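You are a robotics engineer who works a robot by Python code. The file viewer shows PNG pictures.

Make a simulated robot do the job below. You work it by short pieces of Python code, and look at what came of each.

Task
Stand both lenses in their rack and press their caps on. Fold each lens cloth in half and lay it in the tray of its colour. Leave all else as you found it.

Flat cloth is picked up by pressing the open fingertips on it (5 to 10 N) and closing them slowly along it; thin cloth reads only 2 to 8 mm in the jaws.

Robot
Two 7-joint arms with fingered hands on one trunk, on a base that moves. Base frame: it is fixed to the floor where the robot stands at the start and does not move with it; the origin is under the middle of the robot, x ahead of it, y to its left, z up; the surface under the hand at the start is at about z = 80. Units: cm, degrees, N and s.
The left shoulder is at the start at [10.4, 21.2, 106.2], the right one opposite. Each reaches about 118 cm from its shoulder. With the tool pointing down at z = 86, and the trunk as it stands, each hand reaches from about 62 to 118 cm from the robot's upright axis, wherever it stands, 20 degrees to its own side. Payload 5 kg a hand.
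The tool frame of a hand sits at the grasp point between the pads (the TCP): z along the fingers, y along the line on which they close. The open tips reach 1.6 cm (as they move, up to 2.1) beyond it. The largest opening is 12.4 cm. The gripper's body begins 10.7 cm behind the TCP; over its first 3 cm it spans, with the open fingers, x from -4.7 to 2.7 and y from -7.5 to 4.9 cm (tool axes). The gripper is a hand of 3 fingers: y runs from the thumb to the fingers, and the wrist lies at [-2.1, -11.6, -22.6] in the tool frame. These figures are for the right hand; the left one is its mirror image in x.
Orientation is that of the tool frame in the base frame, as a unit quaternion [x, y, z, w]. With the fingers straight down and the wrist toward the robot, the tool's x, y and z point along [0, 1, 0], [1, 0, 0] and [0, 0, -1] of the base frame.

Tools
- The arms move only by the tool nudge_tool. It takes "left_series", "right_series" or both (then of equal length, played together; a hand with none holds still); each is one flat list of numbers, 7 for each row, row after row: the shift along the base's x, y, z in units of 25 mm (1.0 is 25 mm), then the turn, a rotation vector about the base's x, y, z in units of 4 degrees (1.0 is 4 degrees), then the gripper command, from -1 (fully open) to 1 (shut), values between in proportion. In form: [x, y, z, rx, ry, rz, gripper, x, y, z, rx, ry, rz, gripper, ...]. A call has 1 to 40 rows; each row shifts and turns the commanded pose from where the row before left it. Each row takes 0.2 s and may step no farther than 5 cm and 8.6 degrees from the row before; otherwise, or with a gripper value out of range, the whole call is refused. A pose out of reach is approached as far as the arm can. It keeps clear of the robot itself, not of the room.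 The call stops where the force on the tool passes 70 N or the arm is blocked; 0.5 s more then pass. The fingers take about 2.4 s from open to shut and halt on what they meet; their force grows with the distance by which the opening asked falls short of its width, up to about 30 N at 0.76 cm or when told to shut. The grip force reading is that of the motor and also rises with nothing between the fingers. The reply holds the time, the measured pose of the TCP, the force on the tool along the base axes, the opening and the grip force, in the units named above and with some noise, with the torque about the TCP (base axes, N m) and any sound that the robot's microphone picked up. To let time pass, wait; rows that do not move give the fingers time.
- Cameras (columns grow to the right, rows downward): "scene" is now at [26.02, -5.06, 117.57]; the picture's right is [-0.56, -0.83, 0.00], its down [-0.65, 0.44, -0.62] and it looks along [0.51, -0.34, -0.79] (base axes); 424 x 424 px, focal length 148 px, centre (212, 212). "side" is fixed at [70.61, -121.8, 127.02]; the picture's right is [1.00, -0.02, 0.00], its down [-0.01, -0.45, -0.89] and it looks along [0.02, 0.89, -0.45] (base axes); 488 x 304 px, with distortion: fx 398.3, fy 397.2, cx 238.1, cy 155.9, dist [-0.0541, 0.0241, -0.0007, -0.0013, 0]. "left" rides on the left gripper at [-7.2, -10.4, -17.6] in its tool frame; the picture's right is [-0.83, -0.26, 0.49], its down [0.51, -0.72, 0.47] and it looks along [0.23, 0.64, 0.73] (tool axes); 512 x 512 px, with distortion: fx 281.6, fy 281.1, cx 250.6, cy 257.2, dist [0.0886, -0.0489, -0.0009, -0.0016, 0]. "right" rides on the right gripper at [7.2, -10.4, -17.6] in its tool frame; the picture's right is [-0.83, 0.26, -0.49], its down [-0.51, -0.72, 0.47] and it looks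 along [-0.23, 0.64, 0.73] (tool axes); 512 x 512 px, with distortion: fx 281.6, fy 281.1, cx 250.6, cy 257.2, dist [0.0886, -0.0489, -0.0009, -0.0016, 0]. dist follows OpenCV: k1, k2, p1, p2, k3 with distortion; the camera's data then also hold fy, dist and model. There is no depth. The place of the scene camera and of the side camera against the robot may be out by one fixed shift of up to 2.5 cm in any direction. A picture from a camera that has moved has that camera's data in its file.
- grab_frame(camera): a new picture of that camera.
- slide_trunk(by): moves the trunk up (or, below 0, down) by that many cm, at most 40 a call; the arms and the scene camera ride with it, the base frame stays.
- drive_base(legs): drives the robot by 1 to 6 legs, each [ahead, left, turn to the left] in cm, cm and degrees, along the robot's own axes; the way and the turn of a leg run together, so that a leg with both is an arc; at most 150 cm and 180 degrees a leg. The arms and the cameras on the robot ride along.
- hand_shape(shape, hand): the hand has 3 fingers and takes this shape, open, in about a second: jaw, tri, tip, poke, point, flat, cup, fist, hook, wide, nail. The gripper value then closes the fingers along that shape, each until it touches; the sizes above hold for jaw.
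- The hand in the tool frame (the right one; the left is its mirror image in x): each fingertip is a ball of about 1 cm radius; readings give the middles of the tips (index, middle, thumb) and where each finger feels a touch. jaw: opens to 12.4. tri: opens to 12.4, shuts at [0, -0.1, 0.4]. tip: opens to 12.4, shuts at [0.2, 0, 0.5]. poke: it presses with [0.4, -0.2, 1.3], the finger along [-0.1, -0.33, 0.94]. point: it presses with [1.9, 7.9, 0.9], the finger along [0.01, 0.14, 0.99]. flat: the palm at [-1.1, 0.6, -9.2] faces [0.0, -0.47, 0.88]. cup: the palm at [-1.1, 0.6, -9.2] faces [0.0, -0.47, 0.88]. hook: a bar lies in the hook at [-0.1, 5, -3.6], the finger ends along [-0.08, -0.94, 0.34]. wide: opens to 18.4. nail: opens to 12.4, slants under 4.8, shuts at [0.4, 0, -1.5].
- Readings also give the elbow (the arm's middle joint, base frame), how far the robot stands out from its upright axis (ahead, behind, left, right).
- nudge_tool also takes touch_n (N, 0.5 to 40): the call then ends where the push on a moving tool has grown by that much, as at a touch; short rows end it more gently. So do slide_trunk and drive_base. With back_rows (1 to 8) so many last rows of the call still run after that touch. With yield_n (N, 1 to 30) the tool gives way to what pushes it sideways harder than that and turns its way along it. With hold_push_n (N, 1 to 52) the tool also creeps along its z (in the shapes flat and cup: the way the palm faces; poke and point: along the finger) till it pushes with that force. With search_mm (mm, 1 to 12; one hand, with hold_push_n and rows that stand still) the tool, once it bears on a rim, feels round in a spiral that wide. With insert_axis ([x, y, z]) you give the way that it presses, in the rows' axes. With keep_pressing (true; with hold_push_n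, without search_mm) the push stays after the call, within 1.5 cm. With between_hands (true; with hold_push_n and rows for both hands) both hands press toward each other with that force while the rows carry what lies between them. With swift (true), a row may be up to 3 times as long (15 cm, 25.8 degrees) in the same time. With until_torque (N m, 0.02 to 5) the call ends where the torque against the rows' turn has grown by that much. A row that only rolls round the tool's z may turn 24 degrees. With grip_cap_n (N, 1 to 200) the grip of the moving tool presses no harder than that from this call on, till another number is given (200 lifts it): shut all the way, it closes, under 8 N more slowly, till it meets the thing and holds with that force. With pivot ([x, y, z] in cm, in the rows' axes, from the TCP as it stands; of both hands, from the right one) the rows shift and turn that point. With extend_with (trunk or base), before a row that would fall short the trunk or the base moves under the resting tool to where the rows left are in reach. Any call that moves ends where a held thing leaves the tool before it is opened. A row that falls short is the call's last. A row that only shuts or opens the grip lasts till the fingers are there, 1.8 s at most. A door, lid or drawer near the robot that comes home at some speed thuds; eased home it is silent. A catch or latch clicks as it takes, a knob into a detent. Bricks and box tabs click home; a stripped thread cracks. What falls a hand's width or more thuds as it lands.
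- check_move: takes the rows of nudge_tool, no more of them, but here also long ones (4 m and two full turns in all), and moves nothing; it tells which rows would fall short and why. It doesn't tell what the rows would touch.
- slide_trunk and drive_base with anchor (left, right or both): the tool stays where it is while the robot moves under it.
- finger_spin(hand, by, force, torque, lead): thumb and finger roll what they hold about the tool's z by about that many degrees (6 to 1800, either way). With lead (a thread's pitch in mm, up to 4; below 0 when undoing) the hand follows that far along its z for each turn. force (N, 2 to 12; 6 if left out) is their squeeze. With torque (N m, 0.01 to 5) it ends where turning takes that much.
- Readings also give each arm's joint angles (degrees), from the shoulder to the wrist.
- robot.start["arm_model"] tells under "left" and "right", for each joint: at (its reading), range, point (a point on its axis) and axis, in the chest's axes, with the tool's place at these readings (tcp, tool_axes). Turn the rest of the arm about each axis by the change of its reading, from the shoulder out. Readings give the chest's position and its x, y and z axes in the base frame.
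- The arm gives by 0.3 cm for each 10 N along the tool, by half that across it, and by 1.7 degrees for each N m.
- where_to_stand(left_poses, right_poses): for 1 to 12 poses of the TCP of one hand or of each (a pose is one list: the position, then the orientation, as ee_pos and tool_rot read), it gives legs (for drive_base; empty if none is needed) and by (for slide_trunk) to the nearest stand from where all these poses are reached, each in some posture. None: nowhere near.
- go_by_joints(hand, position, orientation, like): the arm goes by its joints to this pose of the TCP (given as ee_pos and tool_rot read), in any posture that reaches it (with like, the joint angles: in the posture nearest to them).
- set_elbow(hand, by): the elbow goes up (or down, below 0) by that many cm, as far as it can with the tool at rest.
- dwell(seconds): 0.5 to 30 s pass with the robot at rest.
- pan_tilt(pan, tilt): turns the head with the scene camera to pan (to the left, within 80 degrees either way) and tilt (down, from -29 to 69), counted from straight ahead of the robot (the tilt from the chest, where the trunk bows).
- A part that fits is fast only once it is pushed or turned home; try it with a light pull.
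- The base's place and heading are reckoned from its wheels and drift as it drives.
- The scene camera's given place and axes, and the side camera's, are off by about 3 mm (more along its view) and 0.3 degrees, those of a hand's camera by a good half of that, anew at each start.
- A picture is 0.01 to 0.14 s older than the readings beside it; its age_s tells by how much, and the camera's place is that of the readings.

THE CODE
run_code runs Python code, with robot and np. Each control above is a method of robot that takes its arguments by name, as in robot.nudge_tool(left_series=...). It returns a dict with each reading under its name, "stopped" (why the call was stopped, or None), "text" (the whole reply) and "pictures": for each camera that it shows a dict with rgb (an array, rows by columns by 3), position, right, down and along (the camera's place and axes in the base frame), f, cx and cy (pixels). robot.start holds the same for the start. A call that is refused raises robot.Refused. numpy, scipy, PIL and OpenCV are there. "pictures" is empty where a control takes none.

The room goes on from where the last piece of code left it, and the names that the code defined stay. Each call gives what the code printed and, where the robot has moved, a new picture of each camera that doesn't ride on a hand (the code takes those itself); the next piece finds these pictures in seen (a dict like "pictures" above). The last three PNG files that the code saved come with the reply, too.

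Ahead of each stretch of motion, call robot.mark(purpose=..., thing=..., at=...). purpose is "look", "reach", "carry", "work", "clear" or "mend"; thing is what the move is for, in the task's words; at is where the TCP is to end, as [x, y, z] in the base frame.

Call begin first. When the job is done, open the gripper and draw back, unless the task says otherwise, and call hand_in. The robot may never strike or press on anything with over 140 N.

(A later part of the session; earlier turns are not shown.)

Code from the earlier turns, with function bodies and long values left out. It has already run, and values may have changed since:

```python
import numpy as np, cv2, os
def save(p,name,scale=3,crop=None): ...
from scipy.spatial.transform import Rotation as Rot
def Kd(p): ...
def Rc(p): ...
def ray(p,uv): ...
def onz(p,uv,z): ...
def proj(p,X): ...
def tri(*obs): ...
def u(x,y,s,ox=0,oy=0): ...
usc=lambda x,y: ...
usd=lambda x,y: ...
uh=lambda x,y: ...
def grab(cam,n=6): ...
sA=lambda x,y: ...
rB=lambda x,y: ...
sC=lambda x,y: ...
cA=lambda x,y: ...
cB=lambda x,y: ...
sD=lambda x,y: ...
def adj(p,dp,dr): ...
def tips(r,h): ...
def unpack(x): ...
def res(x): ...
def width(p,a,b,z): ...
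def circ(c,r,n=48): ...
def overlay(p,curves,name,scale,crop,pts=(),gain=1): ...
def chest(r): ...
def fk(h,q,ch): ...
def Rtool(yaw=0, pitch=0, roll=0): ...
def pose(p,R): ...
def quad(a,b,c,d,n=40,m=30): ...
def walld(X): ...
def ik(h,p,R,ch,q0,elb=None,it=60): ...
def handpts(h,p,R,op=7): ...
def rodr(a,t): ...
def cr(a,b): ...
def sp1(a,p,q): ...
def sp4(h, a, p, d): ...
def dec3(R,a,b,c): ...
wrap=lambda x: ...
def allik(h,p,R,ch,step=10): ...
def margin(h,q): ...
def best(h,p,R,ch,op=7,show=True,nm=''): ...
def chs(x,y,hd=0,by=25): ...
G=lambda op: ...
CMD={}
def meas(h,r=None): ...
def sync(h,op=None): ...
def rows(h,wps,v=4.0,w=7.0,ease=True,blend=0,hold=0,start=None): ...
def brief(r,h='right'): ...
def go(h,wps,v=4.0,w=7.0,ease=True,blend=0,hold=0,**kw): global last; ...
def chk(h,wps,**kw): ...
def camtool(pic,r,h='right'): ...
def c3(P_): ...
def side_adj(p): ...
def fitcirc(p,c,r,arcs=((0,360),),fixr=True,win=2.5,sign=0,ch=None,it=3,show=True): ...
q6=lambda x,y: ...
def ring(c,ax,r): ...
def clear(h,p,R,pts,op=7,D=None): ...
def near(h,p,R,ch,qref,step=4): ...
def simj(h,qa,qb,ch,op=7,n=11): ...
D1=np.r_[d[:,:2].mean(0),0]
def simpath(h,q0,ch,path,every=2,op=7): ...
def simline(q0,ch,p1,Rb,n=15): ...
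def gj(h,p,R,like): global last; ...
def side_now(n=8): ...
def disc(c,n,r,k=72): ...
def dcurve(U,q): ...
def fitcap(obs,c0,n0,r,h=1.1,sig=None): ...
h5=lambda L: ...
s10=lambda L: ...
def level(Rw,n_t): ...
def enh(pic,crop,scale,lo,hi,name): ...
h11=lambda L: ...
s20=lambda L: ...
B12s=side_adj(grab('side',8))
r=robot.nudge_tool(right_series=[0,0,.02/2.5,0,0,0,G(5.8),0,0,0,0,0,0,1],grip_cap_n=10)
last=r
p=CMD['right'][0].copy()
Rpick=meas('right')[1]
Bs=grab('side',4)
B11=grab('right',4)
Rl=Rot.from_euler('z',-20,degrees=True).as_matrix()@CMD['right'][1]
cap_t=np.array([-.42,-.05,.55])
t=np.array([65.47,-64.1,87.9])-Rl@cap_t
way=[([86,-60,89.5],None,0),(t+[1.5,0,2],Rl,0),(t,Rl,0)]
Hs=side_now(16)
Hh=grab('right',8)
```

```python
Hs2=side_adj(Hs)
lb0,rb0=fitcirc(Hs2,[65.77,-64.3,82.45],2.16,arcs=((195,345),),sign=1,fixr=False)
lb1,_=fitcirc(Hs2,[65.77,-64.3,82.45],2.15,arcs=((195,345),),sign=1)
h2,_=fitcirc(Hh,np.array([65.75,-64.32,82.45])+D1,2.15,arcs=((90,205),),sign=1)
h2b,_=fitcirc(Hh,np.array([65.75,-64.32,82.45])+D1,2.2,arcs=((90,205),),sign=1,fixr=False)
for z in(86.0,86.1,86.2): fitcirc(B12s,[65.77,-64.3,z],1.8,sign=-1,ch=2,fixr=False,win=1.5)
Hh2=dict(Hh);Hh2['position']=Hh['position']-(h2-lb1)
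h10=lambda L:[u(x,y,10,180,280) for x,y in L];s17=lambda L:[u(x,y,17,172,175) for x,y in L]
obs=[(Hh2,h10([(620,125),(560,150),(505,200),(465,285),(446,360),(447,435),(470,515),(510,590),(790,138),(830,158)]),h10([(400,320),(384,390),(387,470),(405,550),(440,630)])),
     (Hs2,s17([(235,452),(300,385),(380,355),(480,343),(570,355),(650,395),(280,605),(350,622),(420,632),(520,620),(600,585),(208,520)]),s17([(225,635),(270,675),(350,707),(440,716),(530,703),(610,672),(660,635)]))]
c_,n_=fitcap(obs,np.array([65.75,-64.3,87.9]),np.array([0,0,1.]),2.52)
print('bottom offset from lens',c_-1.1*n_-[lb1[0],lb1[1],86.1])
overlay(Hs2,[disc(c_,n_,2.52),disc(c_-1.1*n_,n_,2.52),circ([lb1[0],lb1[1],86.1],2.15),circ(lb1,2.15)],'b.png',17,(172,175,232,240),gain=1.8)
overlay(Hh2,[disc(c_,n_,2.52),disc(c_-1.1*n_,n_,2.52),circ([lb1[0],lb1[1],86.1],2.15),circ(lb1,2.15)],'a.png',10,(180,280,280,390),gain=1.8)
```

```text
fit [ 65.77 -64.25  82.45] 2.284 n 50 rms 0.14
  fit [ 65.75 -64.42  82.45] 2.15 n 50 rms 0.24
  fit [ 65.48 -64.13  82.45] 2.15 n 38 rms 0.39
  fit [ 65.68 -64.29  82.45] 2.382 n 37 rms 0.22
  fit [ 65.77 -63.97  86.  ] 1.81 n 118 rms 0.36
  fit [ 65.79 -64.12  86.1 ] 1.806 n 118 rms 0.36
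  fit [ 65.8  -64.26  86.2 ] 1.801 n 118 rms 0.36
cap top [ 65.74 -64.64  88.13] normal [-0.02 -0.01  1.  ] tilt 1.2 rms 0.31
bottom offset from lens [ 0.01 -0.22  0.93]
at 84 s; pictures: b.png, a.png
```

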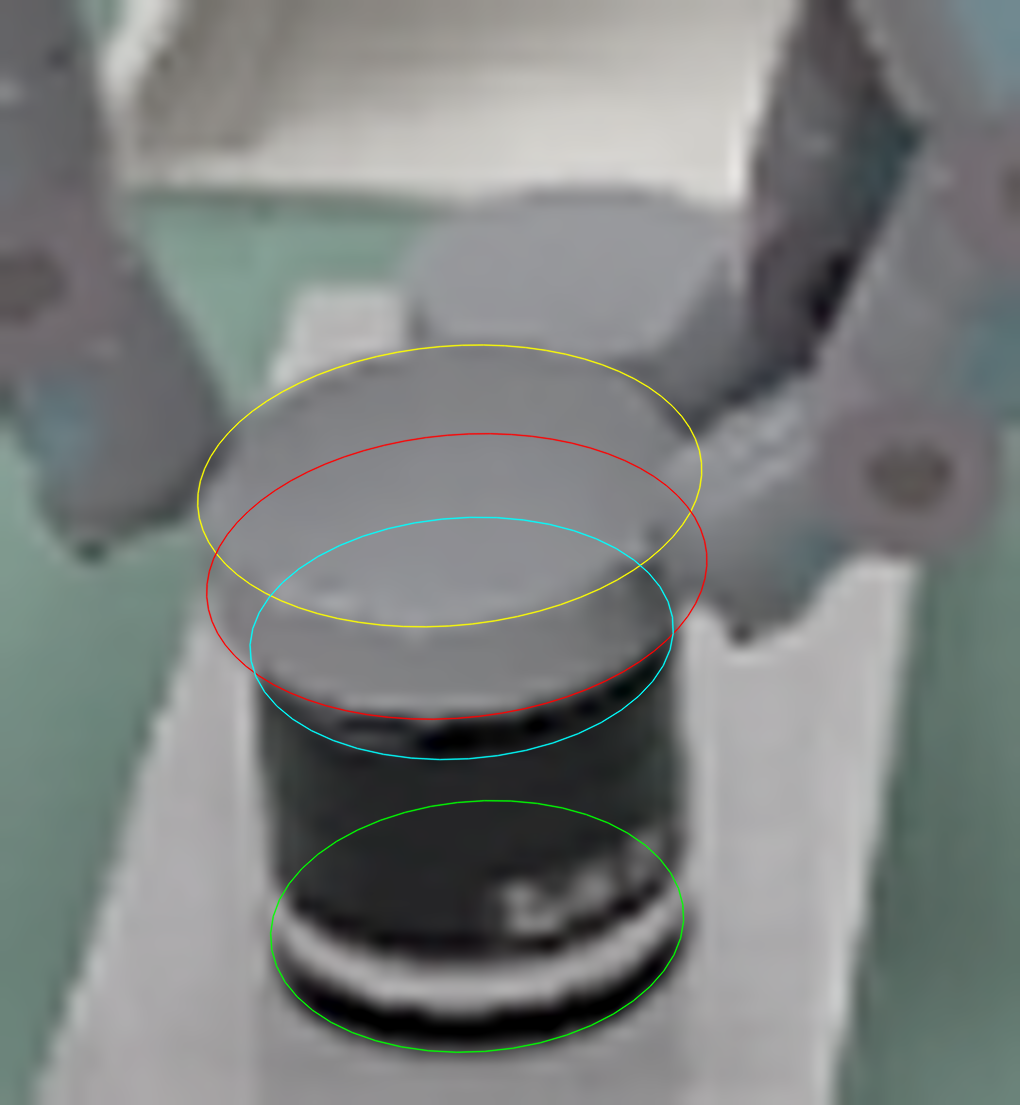

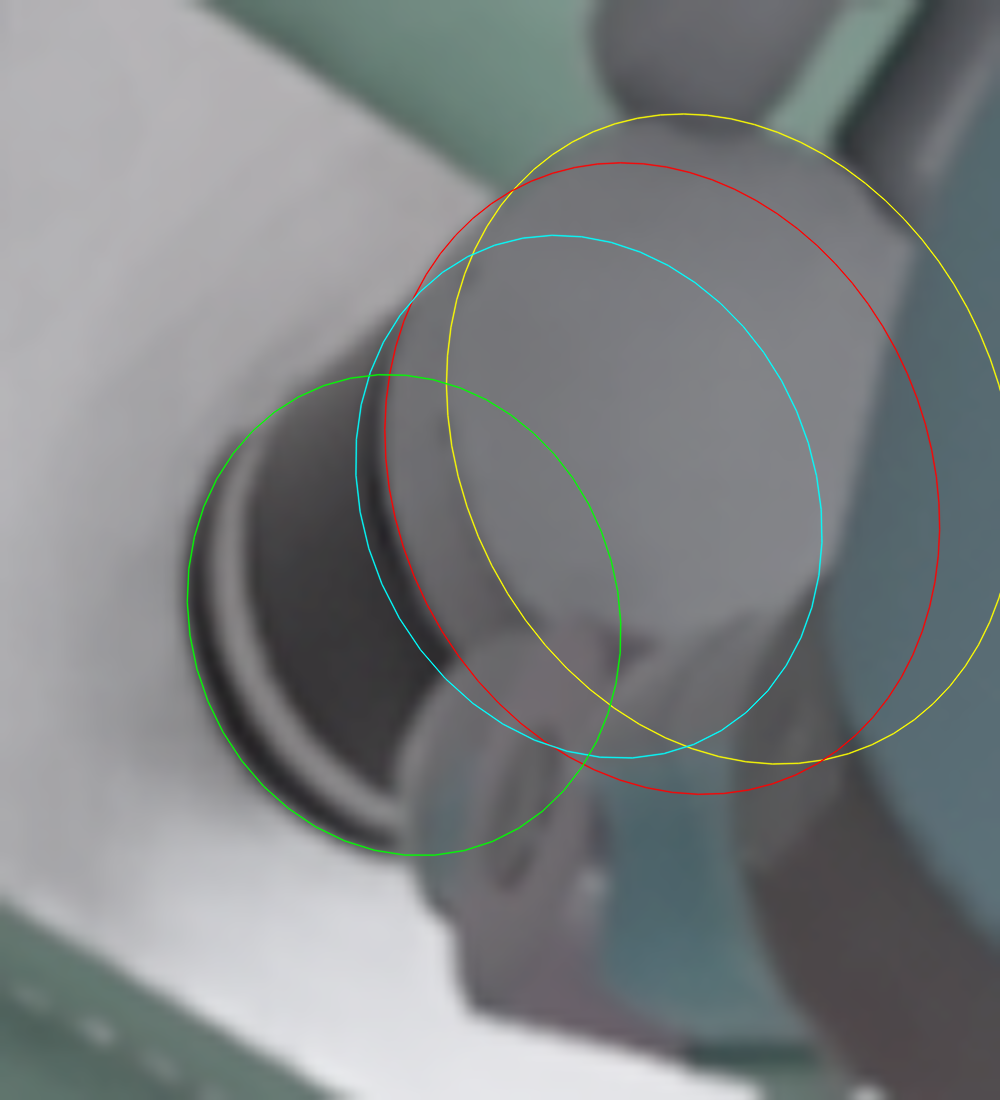

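```python
h2,_=fitcirc(Hh,np.array([65.75,-64.32,82.45])+D1,2.28,arcs=((90,205),),sign=1)
Hh2=dict(Hh);Hh2['position']=Hh['position']-(h2-np.array([65.76,-64.3,82.45]))
obs[0]=(Hh2,obs[0][1],obs[0][2])
c_,n_=fitcap(obs,c_,n_,2.52)
e=c_-1.1*n_-[65.78,-64.3,86.15];print('bottom offset from lens',e)
p=CMD['right'][0].copy();zc0=meas('right')[0][2]
go('right',[(p+[-e[0]*.9,-e[1]*.9,-.5],None,0),(p+[-e[0]*.9,-e[1]*.9,-2.6],None,0)],v=[.3,.15],ease=False,touch_n=4)
print('sunk',zc0-meas('right')[0][2])
Hs=side_now(12);Hh=grab('right',6)
enh(Hs,(172,175,232,240),17,15,140,'b.png');enh(Hh,(180,280,280,390),10,10,120,'a.png')
```

```text
fit [ 65.59 -64.22  82.45] 2.28 n 38 rms 0.31
cap top [ 65.7  -64.47  88.01] normal [-0.03 -0.01  1.  ] tilt 1.6 rms 0.31
bottom offset from lens [-0.05 -0.16  0.76]
t 86.5 stopped stopped in row 12 (right hand): the force on the tool changed by as much as was asked; the commanded pose now lies on the row's line, as far along as the tool got | pos [ 65.55 -63.59  86.92] err [-0.01 -0.05  1.07] roterr [-0.07  0.05  0.37] F [0.2, -0.6, 2.4] w 4.21 grip 10.3
   q [82.9, 116.9, -107.5, 126.4, 24.6, -23.9, 70.9] elbow [23.68, -79.35, 138.53] tips [[0.81, 2.97, 0.47], [-1.59, 3.11, 0.5], [0.06, -3.23, 0.31]] chest [19.58, -12.42, 131.93]
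   > right_touch: [[0.56, 2.16, 0.49], [-1.42, 2.21, 0.51], [-0.03, -2.44, 0.42]]
   > right joints allow a turn about the tool's z of: [120.0, -310.0]
   > stopped in row 12 (right hand): the force on the tool changed by as much as was asked; the commanded pose now lies on the row's line, as far along as the tool got
sunk 1.6299999999999955
at 86 s; pictures: scene, side, b.png, a.png
```

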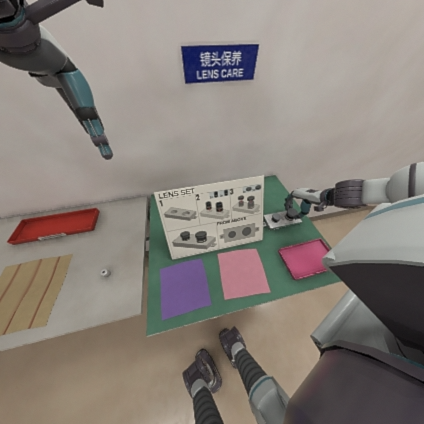

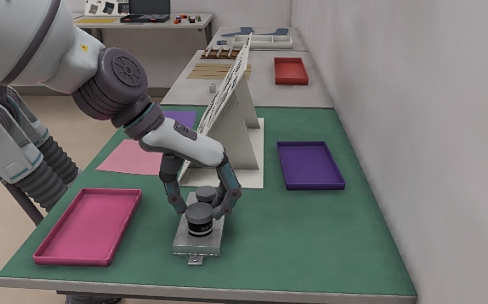

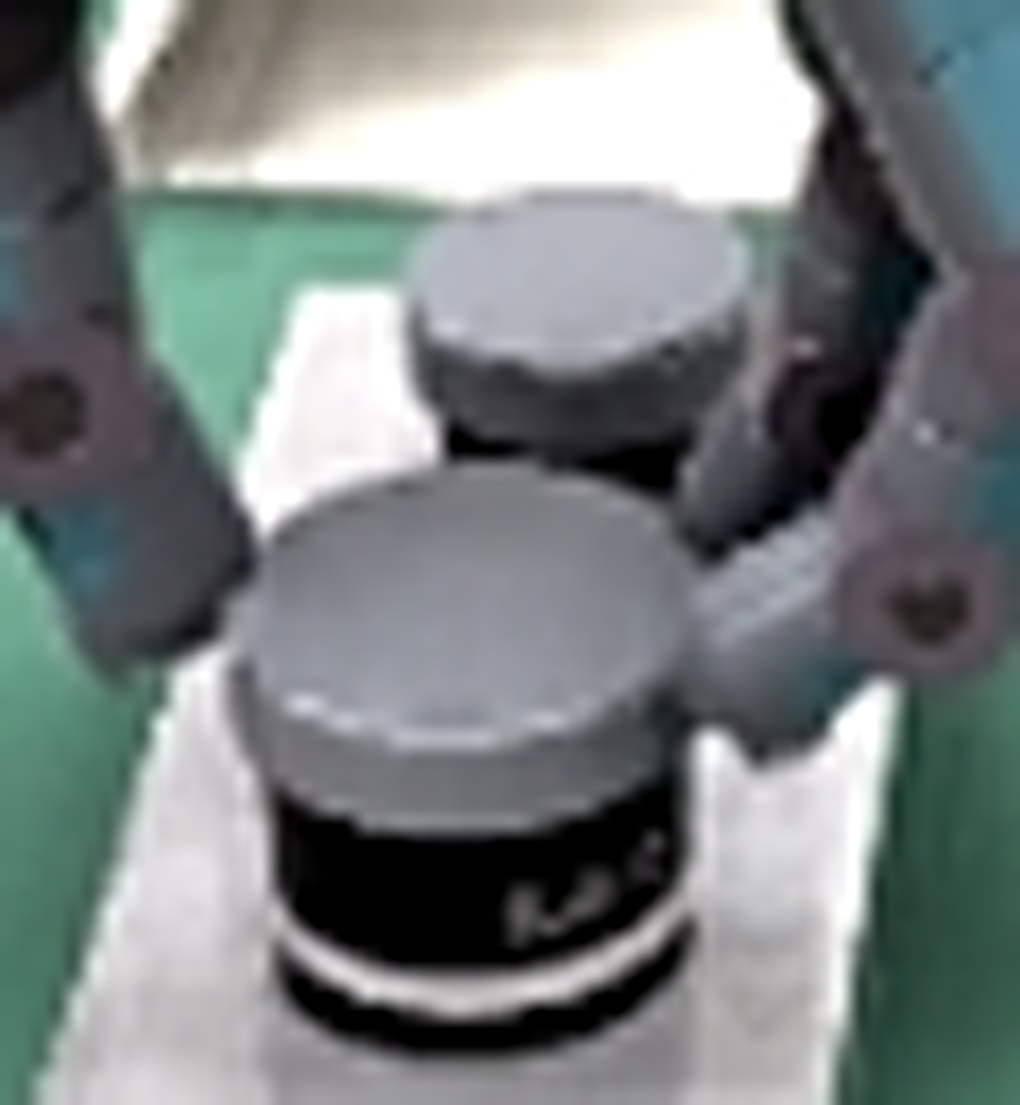

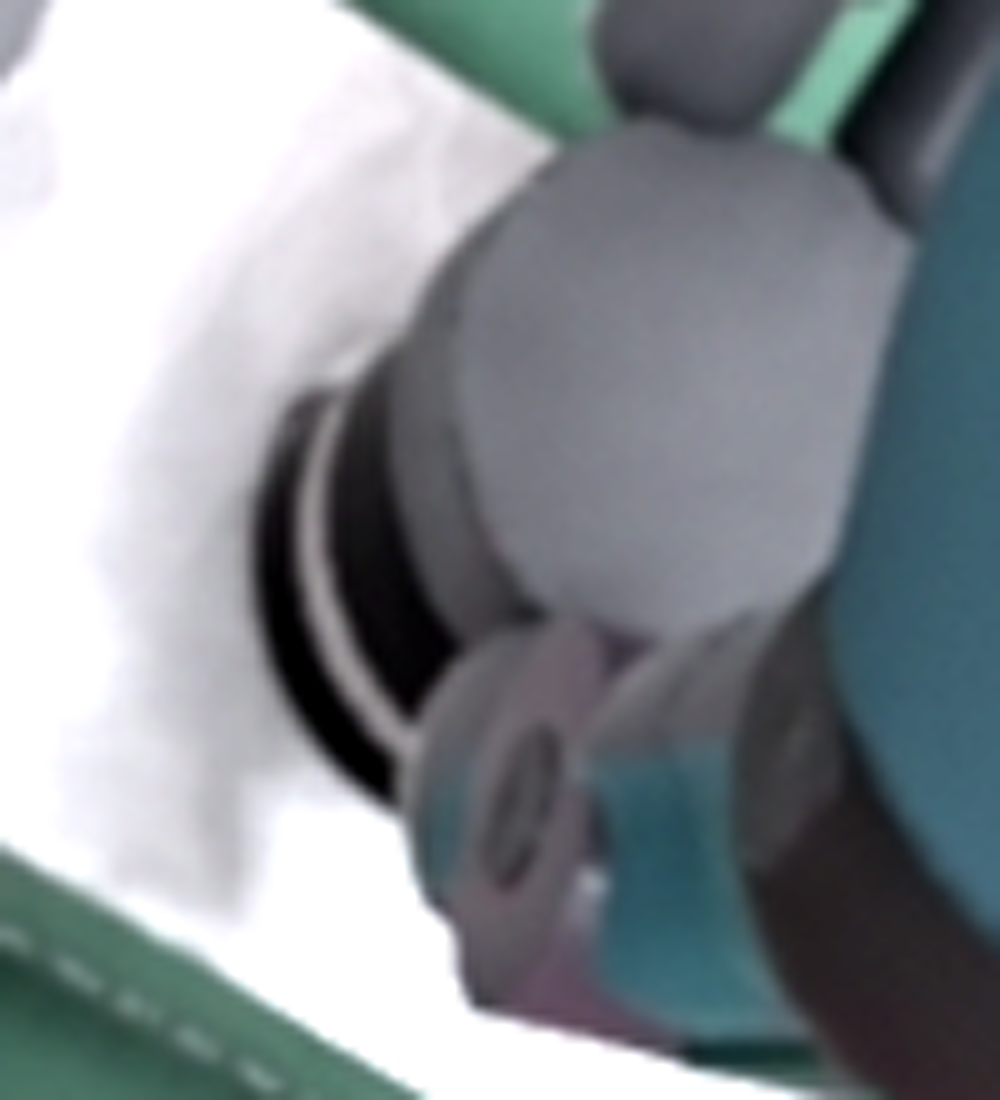

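```python
robot.mark(purpose="work",thing="large cap",at=[65.55,-63.6,86.7])
p=CMD['right'][0].copy();zc0=p[2]
go('right',[(p+[0,0,-1.0],None,0)],v=.125,ease=False,touch_n=16)
print('sunk',zc0-meas('right')[0][2])
Hs=side_now(12)
enh(Hs,(172,175,232,240),17,15,140,'b.png')
```

```text
t 88.3 stopped None | pos [ 65.56 -63.42  86.51] err [0.01 0.17 0.59] roterr [-0.   -0.16 -0.  ] F [0.5, -1.7, 9.9] w 4.21 grip 10.0
   q [84.1, 116.4, -109.1, 126.1, 23.0, -24.1, 71.8] elbow [23.88, -79.59, 138.07] tips [[0.75, 2.85, 0.51], [-1.68, 3.19, 0.37], [0.06, -3.23, 0.31]] chest [19.63, -12.43, 131.9]
   > right_touch: [[0.64, 2.1, 0.26], [-1.53, 2.3, 0.46], [-0.05, -2.39, 0.24]]
   > right joints allow a turn about the tool's z of: [120.0, -310.0]
sunk 0.4099999999999966
at 88 s; pictures: scene, side, b.png
```

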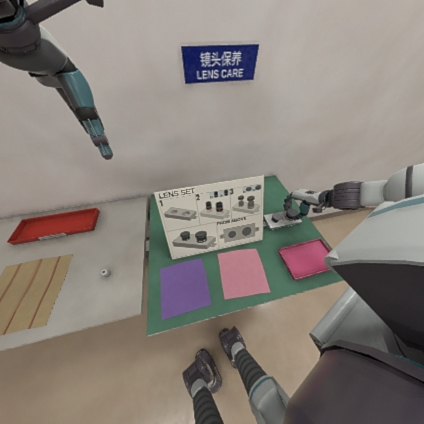

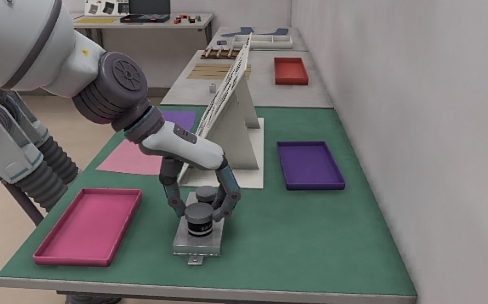

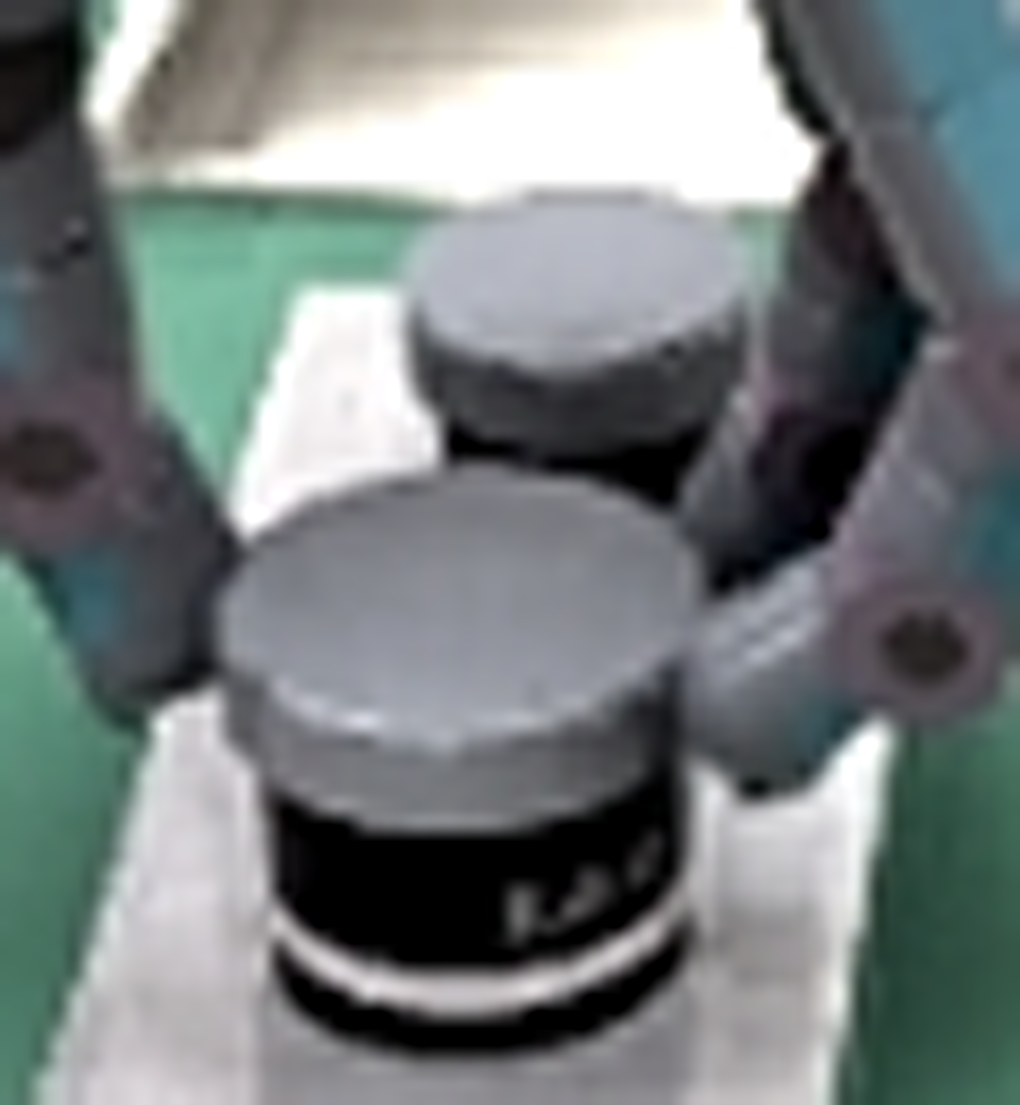

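```python
p=CMD['right'][0].copy()
s=[0,0,0,0,0,0,1]*3+[0,0,-.1/2.5,0,0,0,1]*7
r=robot.nudge_tool(right_series=s,grip_cap_n=28,touch_n=13);last=r;CMD['right'][0]=p+[0,0,-.7];brief(r)
if r['stopped']: sync('right')
Hs=side_now(12)
enh(Hs,(172,175,232,240),17,15,140,'b.png')
```

```text
t 90.5 stopped None | pos [ 65.55 -63.58  86.24] err [0.   0.01 1.02] roterr [-0.08 -0.24 -0.  ] F [-1.6, -1.8, 18.5] w 4.01 grip 27.9
   q [84.6, 116.2, -109.7, 125.9, 22.3, -24.0, 72.3] elbow [23.56, -79.62, 137.73] tips [[0.87, 2.56, 0.34], [-1.44, 3.03, 0.38], [0.03, -3.09, 0.33]] chest [19.49, -12.31, 131.93]
   > right_touch: [[0.57, 2.04, 0.4], [-1.37, 2.27, 0.36], [-0.08, -2.42, 0.29]]
   > right joints allow a turn about the tool's z of: [120.0, -310.0]
   > heard: snap
at 91 s; pictures: scene, side, b.png
```

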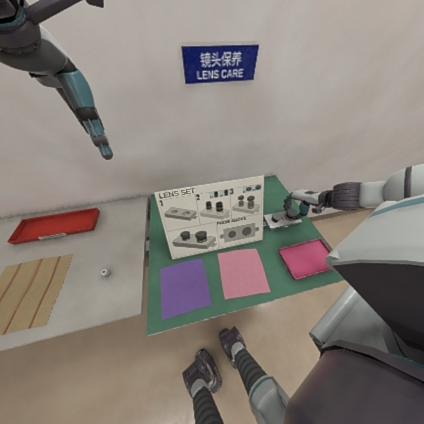

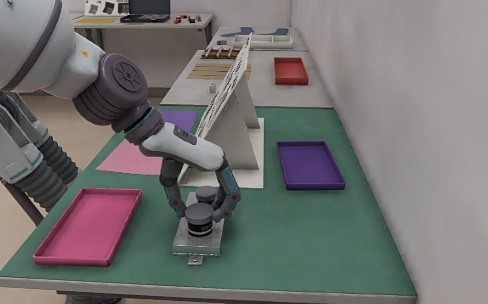

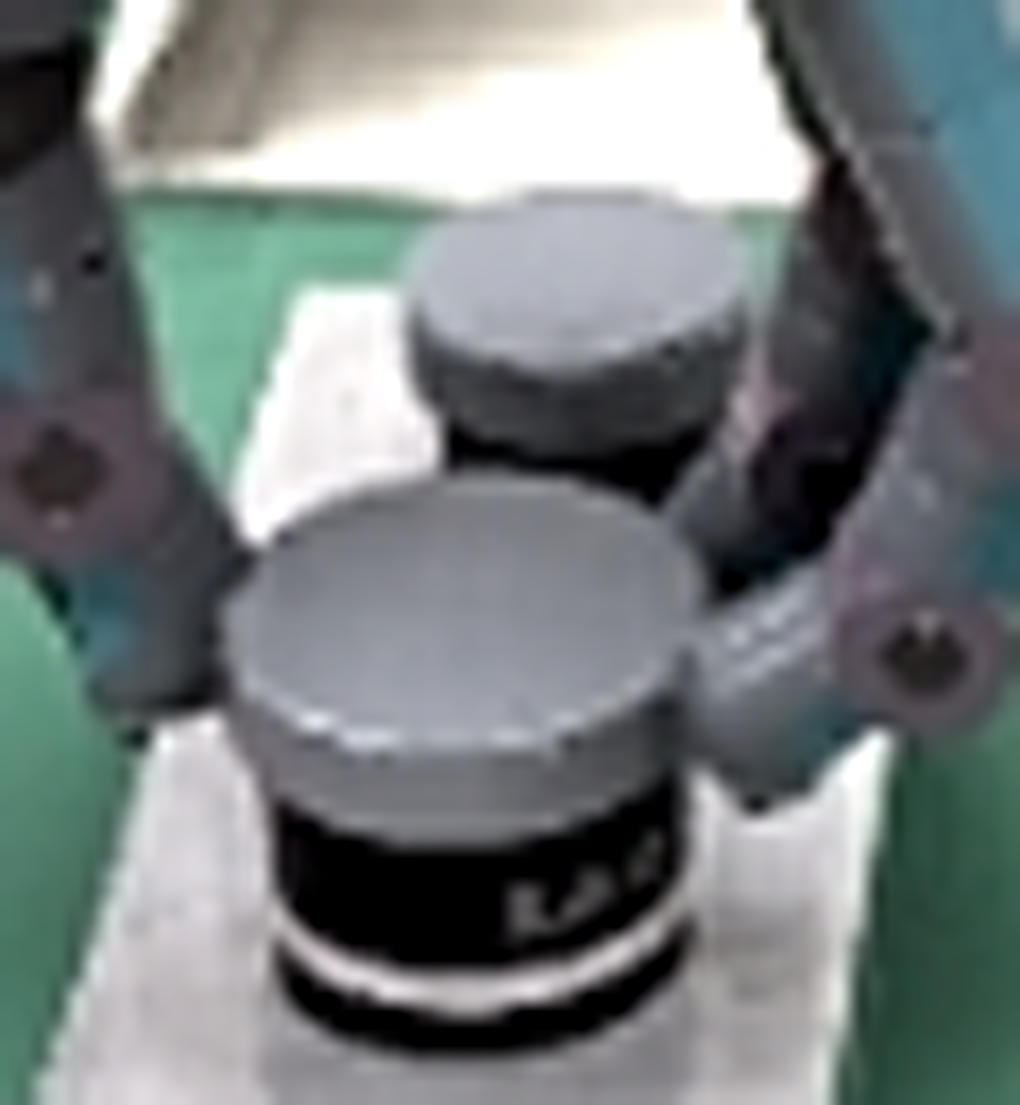

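```python
p=CMD['right'][0].copy()
robot.mark(purpose="clear",thing="large cap",at=[62,-63,95])
go('right',[([p[0],p[1],86.3],None,0)],v=.5,ease=False) if False else None
s=[0,0,.5/2.5,0,0,0,1,0,0,.5/2.5,0,0,0,1,0,0,0,0,0,0,G(6.6)]
r=robot.nudge_tool(right_series=s,grip_cap_n=200);last=r;CMD['right'][0]=p+[0,0,1.0];CMD['right'][2]=6.6;brief(r)
go('right',[(p+[0,0,5],None,6.6),([62,-63,95],Rtool(8),5.5)],v=[2,3],blend=.7)
Hs=side_now(12);Hh=grab('right',4)
enh(Hs,(165,170,240,255),13,10,170,'b.png');save(Hh,'a.png',2)
```

```text
t 92.3 stopped None | pos [ 65.65 -63.71  86.3 ] err [ 0.1  -0.12  0.08] roterr [ 0.08 -0.08  0.  ] F [-0.5, -0.4, -0.1] w 6.44 grip 0.1
   q [83.7, 116.5, -108.7, 126.0, 23.3, -23.8, 71.8] elbow [23.88, -79.71, 137.99] tips [[0.94, 4.33, 0.46], [-1.48, 4.26, 0.48], [-0.03, -4.42, 0.25]] chest [19.7, -12.38, 131.89]
   > right joints allow a turn about the tool's z of: [120.0, -310.0]
t 93.9 stopped None | pos [ 62.03 -63.04  95.07] err [ 0.03 -0.04  0.07] roterr [ 0.06  0.25 -0.21] F [0.6, 0.2, -0.3] w 5.24 grip 0.2
   q [64.8, 126.5, -90.9, 132.2, 36.5, -13.4, 60.0] elbow [21.66, -76.28, 149.29] tips [[0.94, 3.59, 0.51], [-1.5, 3.79, 0.47], [-0.04, -3.74, 0.41]] chest [19.72, -12.4, 131.89]
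   > right joints allow a turn about the tool's z of: [130.0, -300.0]
at 94 s; pictures: scene, side, b.png, a.png
```

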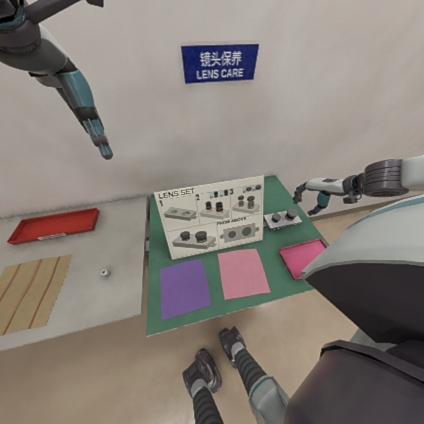

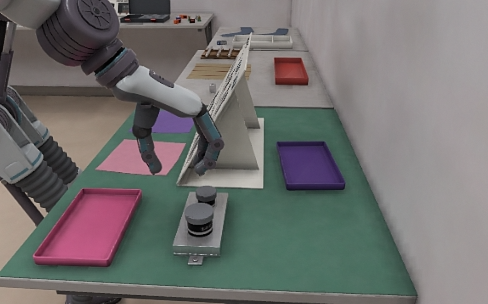

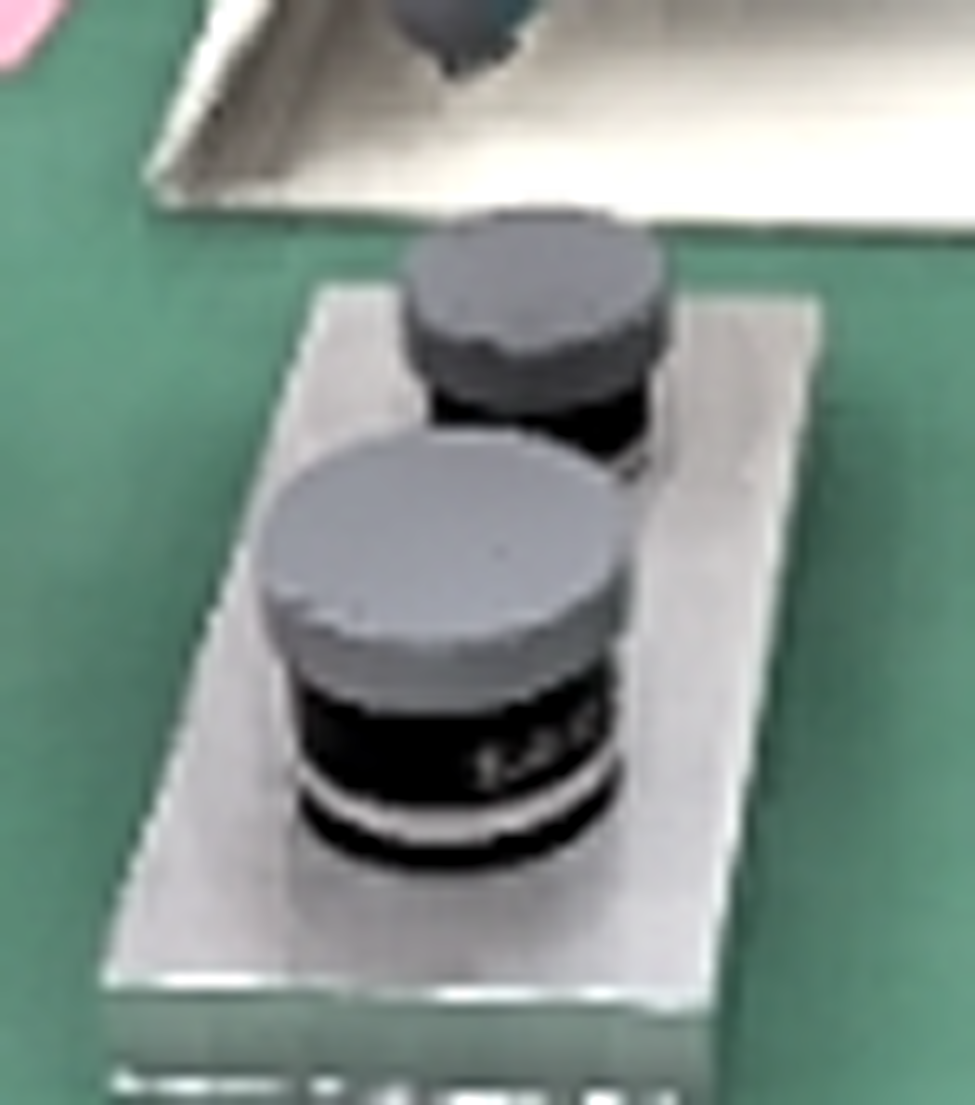

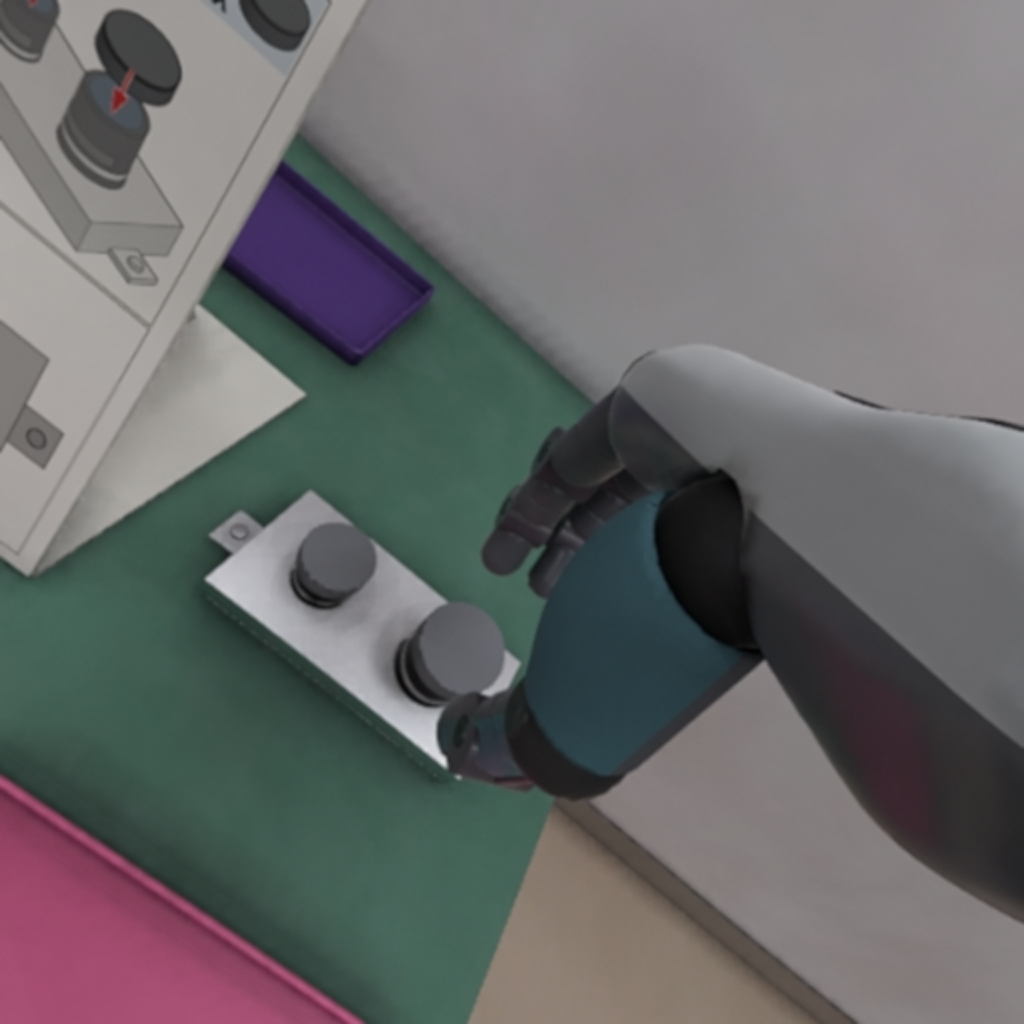

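```python
def pair(c,psi,gam=18,d=6.4,pitch=-1.5,roll=0):
    e=np.array([-np.sin(np.radians(psi)),np.cos(np.radians(psi)),0]);c=np.array(c,float)
    return {'left':(c+d*e,Rtool(psi-gam,pitch,-roll)),'right':(c-d*e,Rtool(psi+gam,pitch,roll))}
def armsph(h,p,R,pts,op=3):
    H,r=handpts(h,p,R,op);r=r.copy();r[13]=1.8
    s=np.linspace(0,44,12);F=pts[5]+(pts[3]-pts[5])/44.3*s[:,None];rf=np.interp(s,[0,5,10,15,25,32,44],[5.5,4.7,7.3,7.9,7.9,6.5,7])
    return np.vstack([H,F]),np.r_[r,rf]
def selfd(a,b): return float((np.linalg.norm(a[0][:,None]-b[0][None],axis=2)-a[1][:,None]-b[1][None]).min())
from scipy.spatial.transform import Slerp
def simto(h,q,ch,p1,R1_,n=12):
    p0,Ra,_,_=fk(h,q,ch);sl=Slerp([0,1],Rot.from_matrix([Ra,R1_]));em=0
    for t in np.linspace(0,1,n+1)[1:]:
        q,e,pts=ik(h,p0+(p1-p0)*t,sl(t).as_matrix(),ch,q,None,25);em=max(em,e)
    return q,em,pts
def simseq(q,seq):
    q=dict(q)
    for nm,ch_,P2 in seq:
        S_={};txt=''
        for h in('left','right'):
            q[h],e,pts=simto(h,q[h],ch_,*P2[h]);S_[h]=armsph(h,*P2[h],pts)
            txt+=f' {h[0]} {np.round(q[h]).astype(int)} e{e:.1f} el{np.round(pts[3]).astype(int)} {clear(h,*P2[h],pts,3)}'
        print('  ',nm,txt,'self',round(selfd(S_['left'],S_['right']),1))
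    return q
q0={h:np.array(last[h+'_joint angles']) for h in('left','right')}
for st in[(-10,-40,0),(-15,-35,0),(-10,-25,-15)]:
    c_=chs(*st);print(st)
    simseq(q0,[('pink',c_,pair([48.6,-30.4,82],-9.7)),('up',c_,pair([48.6,-30.4,93],-9.7)),('tray',c_,pair([40,-60,92],-2.7)),('lay',c_,pair([49.6,-60.2,83],-2.7)),('up',c_,pair([49.6,-45,95],-2.7)),('purple',c_,pair([50.5,-6.6,82],-2.7))])
```

```text
(-10, -40, 0)
   pink  l [ 66  58 -75 120  33 -51  44] e0.0 el[ 16  20 113] (6.9, 25.0, 48.1) r [ 83  33 -98 119  21 -79  89] e2.0 el[ 33 -84 112] (8.0, 26.6, 49.4) self 2.2
   up  l [ 74  61 -72 127  44 -59  43] e0.0 el[ 17  21 117] (12.1, 30.4, 48.1) r [ 91  34 -93 126  31 -85  86] e0.0 el[ 34 -85 118] (13.2, 30.9, 49.4) self 2.2
   tray  l [ 72  22 -80 126  21 -94  70] e0.0 el[ 32  -4 104] (19.7, 31.3, 55.3) r [ 90  80 -98 139  32 -53  63] e0.0 el[   6 -108  127] (26.9, 44.7, 54.8) self 2.2
   lay  l [ 71  22 -81 110  20 -78  65] e0.0 el[ 31  -4 103] (8.8, 24.1, 45.7) r [ 86  69 -99 121  29 -45  64] e0.0 el[  14 -105  123] (19.5, 34.5, 45.2) self 2.2
   up  l [ 77  41 -73 126  34 -79  59] e0.0 el[ 28  10 111] (12.0, 30.8, 46.9) r [ 95  55 -94 130  37 -67  71] e0.0 el[ 24 -98 123] (13.2, 32.3, 46.4) self 2.2
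   purple  l [ 67  77 -76 111  52 -31  29] e0.0 el[  6  27 123] (8.4, 27.3, 49.0) r [ 85   5 -97  96  26 -78  84] e0.0 el[ 38 -62 111] (7.2, 23.5, 48.5) self 2.2
(-15, -35, 0)
   pink  l [ 70  50 -76 113  35 -54  44] e0.0 el[ 16  20 111] (6.9, 25.0, 48.1) r [ 83  38 -95 115  23 -72  82] e0.0 el[ 26 -83 113] (8.0, 26.9, 49.4) self 2.2
   up  l [ 78  52 -73 120  44 -62  43] e0.0 el[ 18  22 115] (12.1, 30.4, 48.1) r [ 91  40 -90 122  33 -78  80] e0.0 el[ 27 -84 118] (13.2, 32.3, 49.4) self 2.2
   tray  l [ 76  16 -80 117  24 -90  69] e0.0 el[ 29  -4 106] (19.7, 33.7, 55.3) r [ 90  81 -94 131  40 -46  53] e0.0 el[   0 -103  127] (26.9, 44.7, 54.8) self 2.2
   lay  l [ 74  15 -81  99  22 -74  63] e0.0 el[ 29  -4 105] (8.8, 24.1, 45.7) r [ 86  69 -96 113  38 -39  53] e0.0 el[   8 -100  123] (19.5, 34.5, 45.2) self 2.2
   up  l [ 80  34 -74 117  35 -78  58] e0.0 el[ 27  10 111] (12.0, 30.8, 46.9) r [ 94  59 -91 123  42 -61  62] e0.0 el[ 17 -95 124] (13.2, 32.3, 46.4) self 2.2
   purple  l [ 70  70 -76 107  50 -36  31] e0.0 el[  6  30 119] (8.4, 27.3, 49.0) r [ 85  11 -94  95  26 -73  79] e0.0 el[ 33 -62 111] (7.2, 25.0, 48.5) self 2.2
(-10, -25, -15)
   pink  l [ 65  58 -77 125  22 -62  65] e0.0 el[ 31  26 112] (6.9, 25.0, 48.1) r [ 83  36 -96 117  24 -66  73] e0.2 el[ 18 -80 112] (8.0, 26.9, 49.4) self 2.2
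   up  l [ 73  61 -73 132  34 -70  62] e0.0 el[ 32  27 116] (12.1, 30.4, 48.1) r [ 91  37 -92 124  34 -73  71] e0.0 el[ 20 -82 118] (13.2, 32.3, 49.4) self 2.2
   tray  l [  75   17  -80  118   21 -100   80] e0.0 el[ 41  -5 105] (19.7, 24.1, 55.3) r [ 94  75 -96 124  53 -40  33] e0.0 el[ -7 -94 127] (26.9, 44.7, 54.8) self 2.2
   lay  l [ 74  20 -81 104  19 -83  75] e0.0 el[ 40  -3 105] (8.8, 22.2, 45.7) r [ 90  61 -98 107  52 -34  33] e0.0 el[  2 -92 122] (19.5, 34.5, 45.2) self 2.2
   up  l [ 78  39 -74 125  30 -88  72] e0.0 el[ 40  12 111] (12.0, 27.9, 46.9) r [ 96  54 -92 121  48 -54  49] e0.0 el[  9 -90 124] (13.2, 32.3, 46.4) self 2.2
   purple  l [ 60  84 -77 124  24 -39  66] e0.0 el[ 18  38 126] (8.4, 27.3, 49.0) r [ 82   9 -96 102  24 -72  73] e0.0 el[ 29 -61 109] (7.2, 25.6, 48.5) self 2.2
at 94 s; pictures: none, as the robot has not moved
```

```python
for st in[(20,-36,0,25),(24,-40,0,31),(20,-40,0,15)]:
    c_=chs(*st);print(st)
    for gam,pit,ro in[(18,10,0),(45,5,0),(60,0,0),(60,0,10)]:
        print(' gam',gam,'pitch',pit,'roll',ro)
        for cx,z in[(85,91),(93.7,83)]:
            P2=pair([cx,-36.7,z],0,gam,6.4,pit,ro)
            for h in('left','right'): best(h,*P2[h],c_,op=2,nm=f'{cx} {h}')
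```

```text
(20, -36, 0, 25)
 gam 18 pitch 10 roll 0
   85 left 34 [ 105.   41. -105.  113. -126.   61. -114.] elb [ 63.  14. 127.] clear 0.8 3.7 10.9
   85 right 32 [ 123.   36. -127.  113. -123.   47. -105.] elb [ 65. -83. 138.] clear 0.8 4.3 9.6
   93.7 left 29 [ 118.   26. -133.   95. -119.   36. -108.] elb [ 69.   4. 135.] clear 6.2 2.6 2.2
   93.7 right 29 [ 118.   27. -133.   95. -119.   35. -109.] elb [ 69. -76. 135.] clear 7.8 6.3 1.0
 gam 45 pitch 5 roll 0
   85 left 29 [ 103.   45. -103.  112. -118.   47. -147.] elb [ 61.  16. 126.] clear 0.3 3.3 11.2
   85 right 34 [ 122.   40. -127.  112. -117.   32. -138.] elb [ 63. -86. 137.] clear -0.1 5.3 10.3
   93.7 left 28 [ 116.   29. -132.   93. -107.   21. -146.] elb [ 68.   6. 134.] clear 5.7 2.3 2.6
   93.7 right 28 [ 110.   35. -122.   94. -108.   28. -153.] elb [ 66. -82. 130.] clear 6.7 8.5 1.7
 gam 60 pitch 0 roll 0
   85 left 31 [ 112.   45. -115.  110.   76.  -31.   11.] elb [ 61.  16. 131.] clear -0.1 3.1 11.9
   85 right 31 [ 120.   42. -127.  110.   79.  -23.   12.] elb [ 62. -87. 136.] clear -0.3 6.9 11.1
   93.7 left 33 [ 115.   31. -131.   91.  104.  -15.  -12.] elb [ 67.   8. 133.] clear 5.7 1.9 3.3
   93.7 right 33 [ 115.   32. -132.   91.  108.  -14.  -16.] elb [ 67. -80. 133.] clear 7.3 10.6 2.4
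 gam 60 pitch 0 roll 10
   85 left 32 [ 118.   41. -125.  104.  108.  -24.  -10.] elb [ 63.  15. 135.] clear 0.1 4.3 10.5
   85 right 29 [ 119.   42. -126.  104.  110.  -23.  -13.] elb [ 62. -87. 135.] clear 2.1 9.9 9.6
   93.7 left 33 [ 117.   27. -138.   84.  -21.   19.  124.] elb [ 69.   5. 134.] clear 7.5 3.8 1.9
   93.7 right 33 [ 114.   32. -131.   84.  -37.   22.  135.] elb [ 67. -80. 132.] clear 9.6 13.1 0.9
(24, -40, 0, 31)
 gam 18 pitch 10 roll 0
   85 left 30 [  86.   47.  -96.  115. -134.   63. -119.] elb [ 61.  13. 126.] clear 0.8 3.7 10.9
   85 right 27 [ 114.   29. -131.  113. -131.   47.  -93.] elb [ 71. -82. 142.] clear 0.8 4.3 9.6
   93.7 left 29 [ 109.   29. -135.   96. -129.   33. -102.] elb [ 71.   2. 138.] clear 6.2 3.4 2.2
   93.7 right 29 [ 104.   26. -127.   94. -128.   41. -104.] elb [ 72. -79. 134.] clear 7.8 7.0 1.0
 gam 45 pitch 5 roll 0
   85 left 32 [  95.   49. -107.  113. -125.   42. -147.] elb [ 61.  15. 130.] clear 0.3 3.3 11.2
   85 right 28 [ 113.   34. -130.  112. -132.   31. -121.] elb [ 69. -85. 141.] clear -0.1 5.3 10.3
   93.7 left 29 [ 108.   32. -134.   94. -119.   18. -139.] elb [ 70.   4. 137.] clear 5.7 3.1 2.6
   93.7 right 30 [ 103.   29. -125.   93. -121.   25. -138.] elb [ 71. -82. 133.] clear 6.7 9.4 1.7
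 gam 60 pitch 0 roll 0
   85 left 30 [  92.   51. -104.  111.   69.  -34.    6.] elb [ 59.  16. 129.] clear -0.1 3.1 11.9
   85 right 28 [ 112.   37. -130.  110. -123.   20. -145.] elb [ 68. -87. 140.] clear -0.3 6.9 11.1
   93.7 left 33 [ 106.   34. -133.   91.  101.  -11.  -14.] elb [ 69.   6. 135.] clear 5.7 2.7 3.3
   93.7 right 29 [ 101.   31. -124.   90.   82.  -17.    5.] elb [ 70. -84. 132.] clear 7.3 11.4 2.4
 gam 60 pitch 0 roll 10
   85 left 33 [ 110.   45. -128.  105.  106.  -20.  -14.] elb [ 64.  13. 138.] clear 0.1 4.8 10.5
   85 right 25 [ 111.   37. -130.  105.   96.  -16.    1.] elb [ 68. -88. 139.] clear 2.1 9.9 9.6
   93.7 left 33 [ 103.   35. -129.   84.  -41.   20.  133.] elb [ 69.   6. 133.] clear 7.5 3.4 1.9
   93.7 right 34 [ 100.   31. -124.   84.  -58.   20.  150.] elb [ 70. -83. 131.] clear 9.6 13.9 0.9
(20, -40, 0, 15)
 gam 18 pitch 10 roll 0
   85 left 32 [ 129.   46. -113.  120. -115.   60. -116.] elb [ 62.  13. 127.] clear 0.8 3.7 10.9
   85 right 30 [ 140.   33. -125.  118. -112.   52. -104.] elb [ 66. -85. 135.] clear 0.8 4.3 9.6
   93.7 left 34 [ 135.   33. -133.  105. -112.   40. -114.] elb [ 67.   5. 132.] clear 6.2 1.7 2.2
   93.7 right 30 [ 128.   30. -123.  103. -114.   47. -113.] elb [ 70. -82. 128.] clear 7.8 6.5 1.0
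 gam 45 pitch 5 roll 0
   85 left 33 [ 128.   50. -112.  119. -107.   46. -149.] elb [ 60.  16. 126.] clear 0.3 3.3 11.2
   85 right 31 [ 139.   38. -126.  118. -108.   37. -136.] elb [ 65. -88. 134.] clear -0.1 5.3 10.3
   93.7 left 34 [ 134.   37. -133.  103.  -99.   26. -153.] elb [ 66.   8. 131.] clear 5.7 1.2 2.6
   93.7 right 31 [ 127.   34. -123.  102. -105.   33. -147.] elb [ 68. -85. 127.] clear 6.7 9.1 1.7
 gam 60 pitch 0 roll 0
   85 left 20 [-42. 131.  54. 117.  90. -29.   6.] elb [ 60.  15. 131.] clear -0.1 3.1 11.9
   85 right 32 [ 138.   41. -126.  116.   83.  -27.   18.] elb [ 64. -90. 133.] clear -0.3 6.9 11.1
   93.7 left 39 [ 133.   39. -132.  100.  108.  -20.  -13.] elb [ 65.   9. 130.] clear 5.7 0.7 3.3
   93.7 right 28 [ 118.   39. -110.  100.   86.  -33.    2.] elb [ 66. -89. 121.] clear 7.3 11.4 2.4
 gam 60 pitch 0 roll 10
   85 left 27 [-36. 136.  43. 111. -55.  24. 160.] elb [ 61.  13. 135.] clear 0.1 4.3 10.5
   85 right 24 [ 137.   41. -126.  111.  109.  -26.   -2.] elb [ 64. -90. 132.] clear 2.1 9.9 9.6
   93.7 left 36 [ 130.   39. -130.   94.  -46.   26.  146.] elb [ 66.   9. 128.] clear 7.5 1.2 1.9
   93.7 right 37 [ 125.   35. -122.   94.  119.  -28.  -19.] elb [ 68. -86. 125.] clear 9.6 14.0 0.9
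at 94 s; pictures: none, as the robot has not moved
```

```python
robot.mark(purpose="reach",thing="pink lens cloth",at=[47.6,-36.8,81.8])
r=robot.drive_base(legs=[[-29,-15,-21]],anchor='right');last=r;sync('right');sync('left');brief(r);brief(r,'left');print(r['robot x, y, heading'])
A3={c:grab(c,4) for c in('left','right','scene')}
save(A3['left'],'a.png',2);save(A3['right'],'b.png',2)
```

```text
t 101.2 stopped None | pos [ 61.13 -63.48  95.03] err [0. 0. 0.] roterr [0. 0. 0.] F [-0.2, -0.4, -0.4] w 5.4 grip 0.0
   q [75.0, 55.8, -61.5, 105.5, 51.0, -62.9, 36.4] elbow [13.66, -92.36, 115.9] tips [[0.94, 3.68, 0.51], [-1.5, 3.79, 0.47], [0.06, -3.73, 0.42]] chest [-7.87, -31.0, 131.87]
t 101.2 stopped None | pos [ 48.6  -39.12 127.44] err [0. 0. 0.] roterr [0. 0. 0.] F [0.3, 0.6, 0.2] w 12.37 grip 0.1
   q [104.8, 24.8, -59.2, 120.1, 60.0, -115.2, 78.0] elbow [42.16, 2.79, 129.22] tips [[-0.88, 7.1, 0.38], [1.56, 7.2, 0.53], [-0.03, -7.24, 0.22]] chest [-7.87, -31.0, 131.87]
[-10.48, -30.44, -5.3]
at 101 s; pictures: scene, side, a.png, b.png
```

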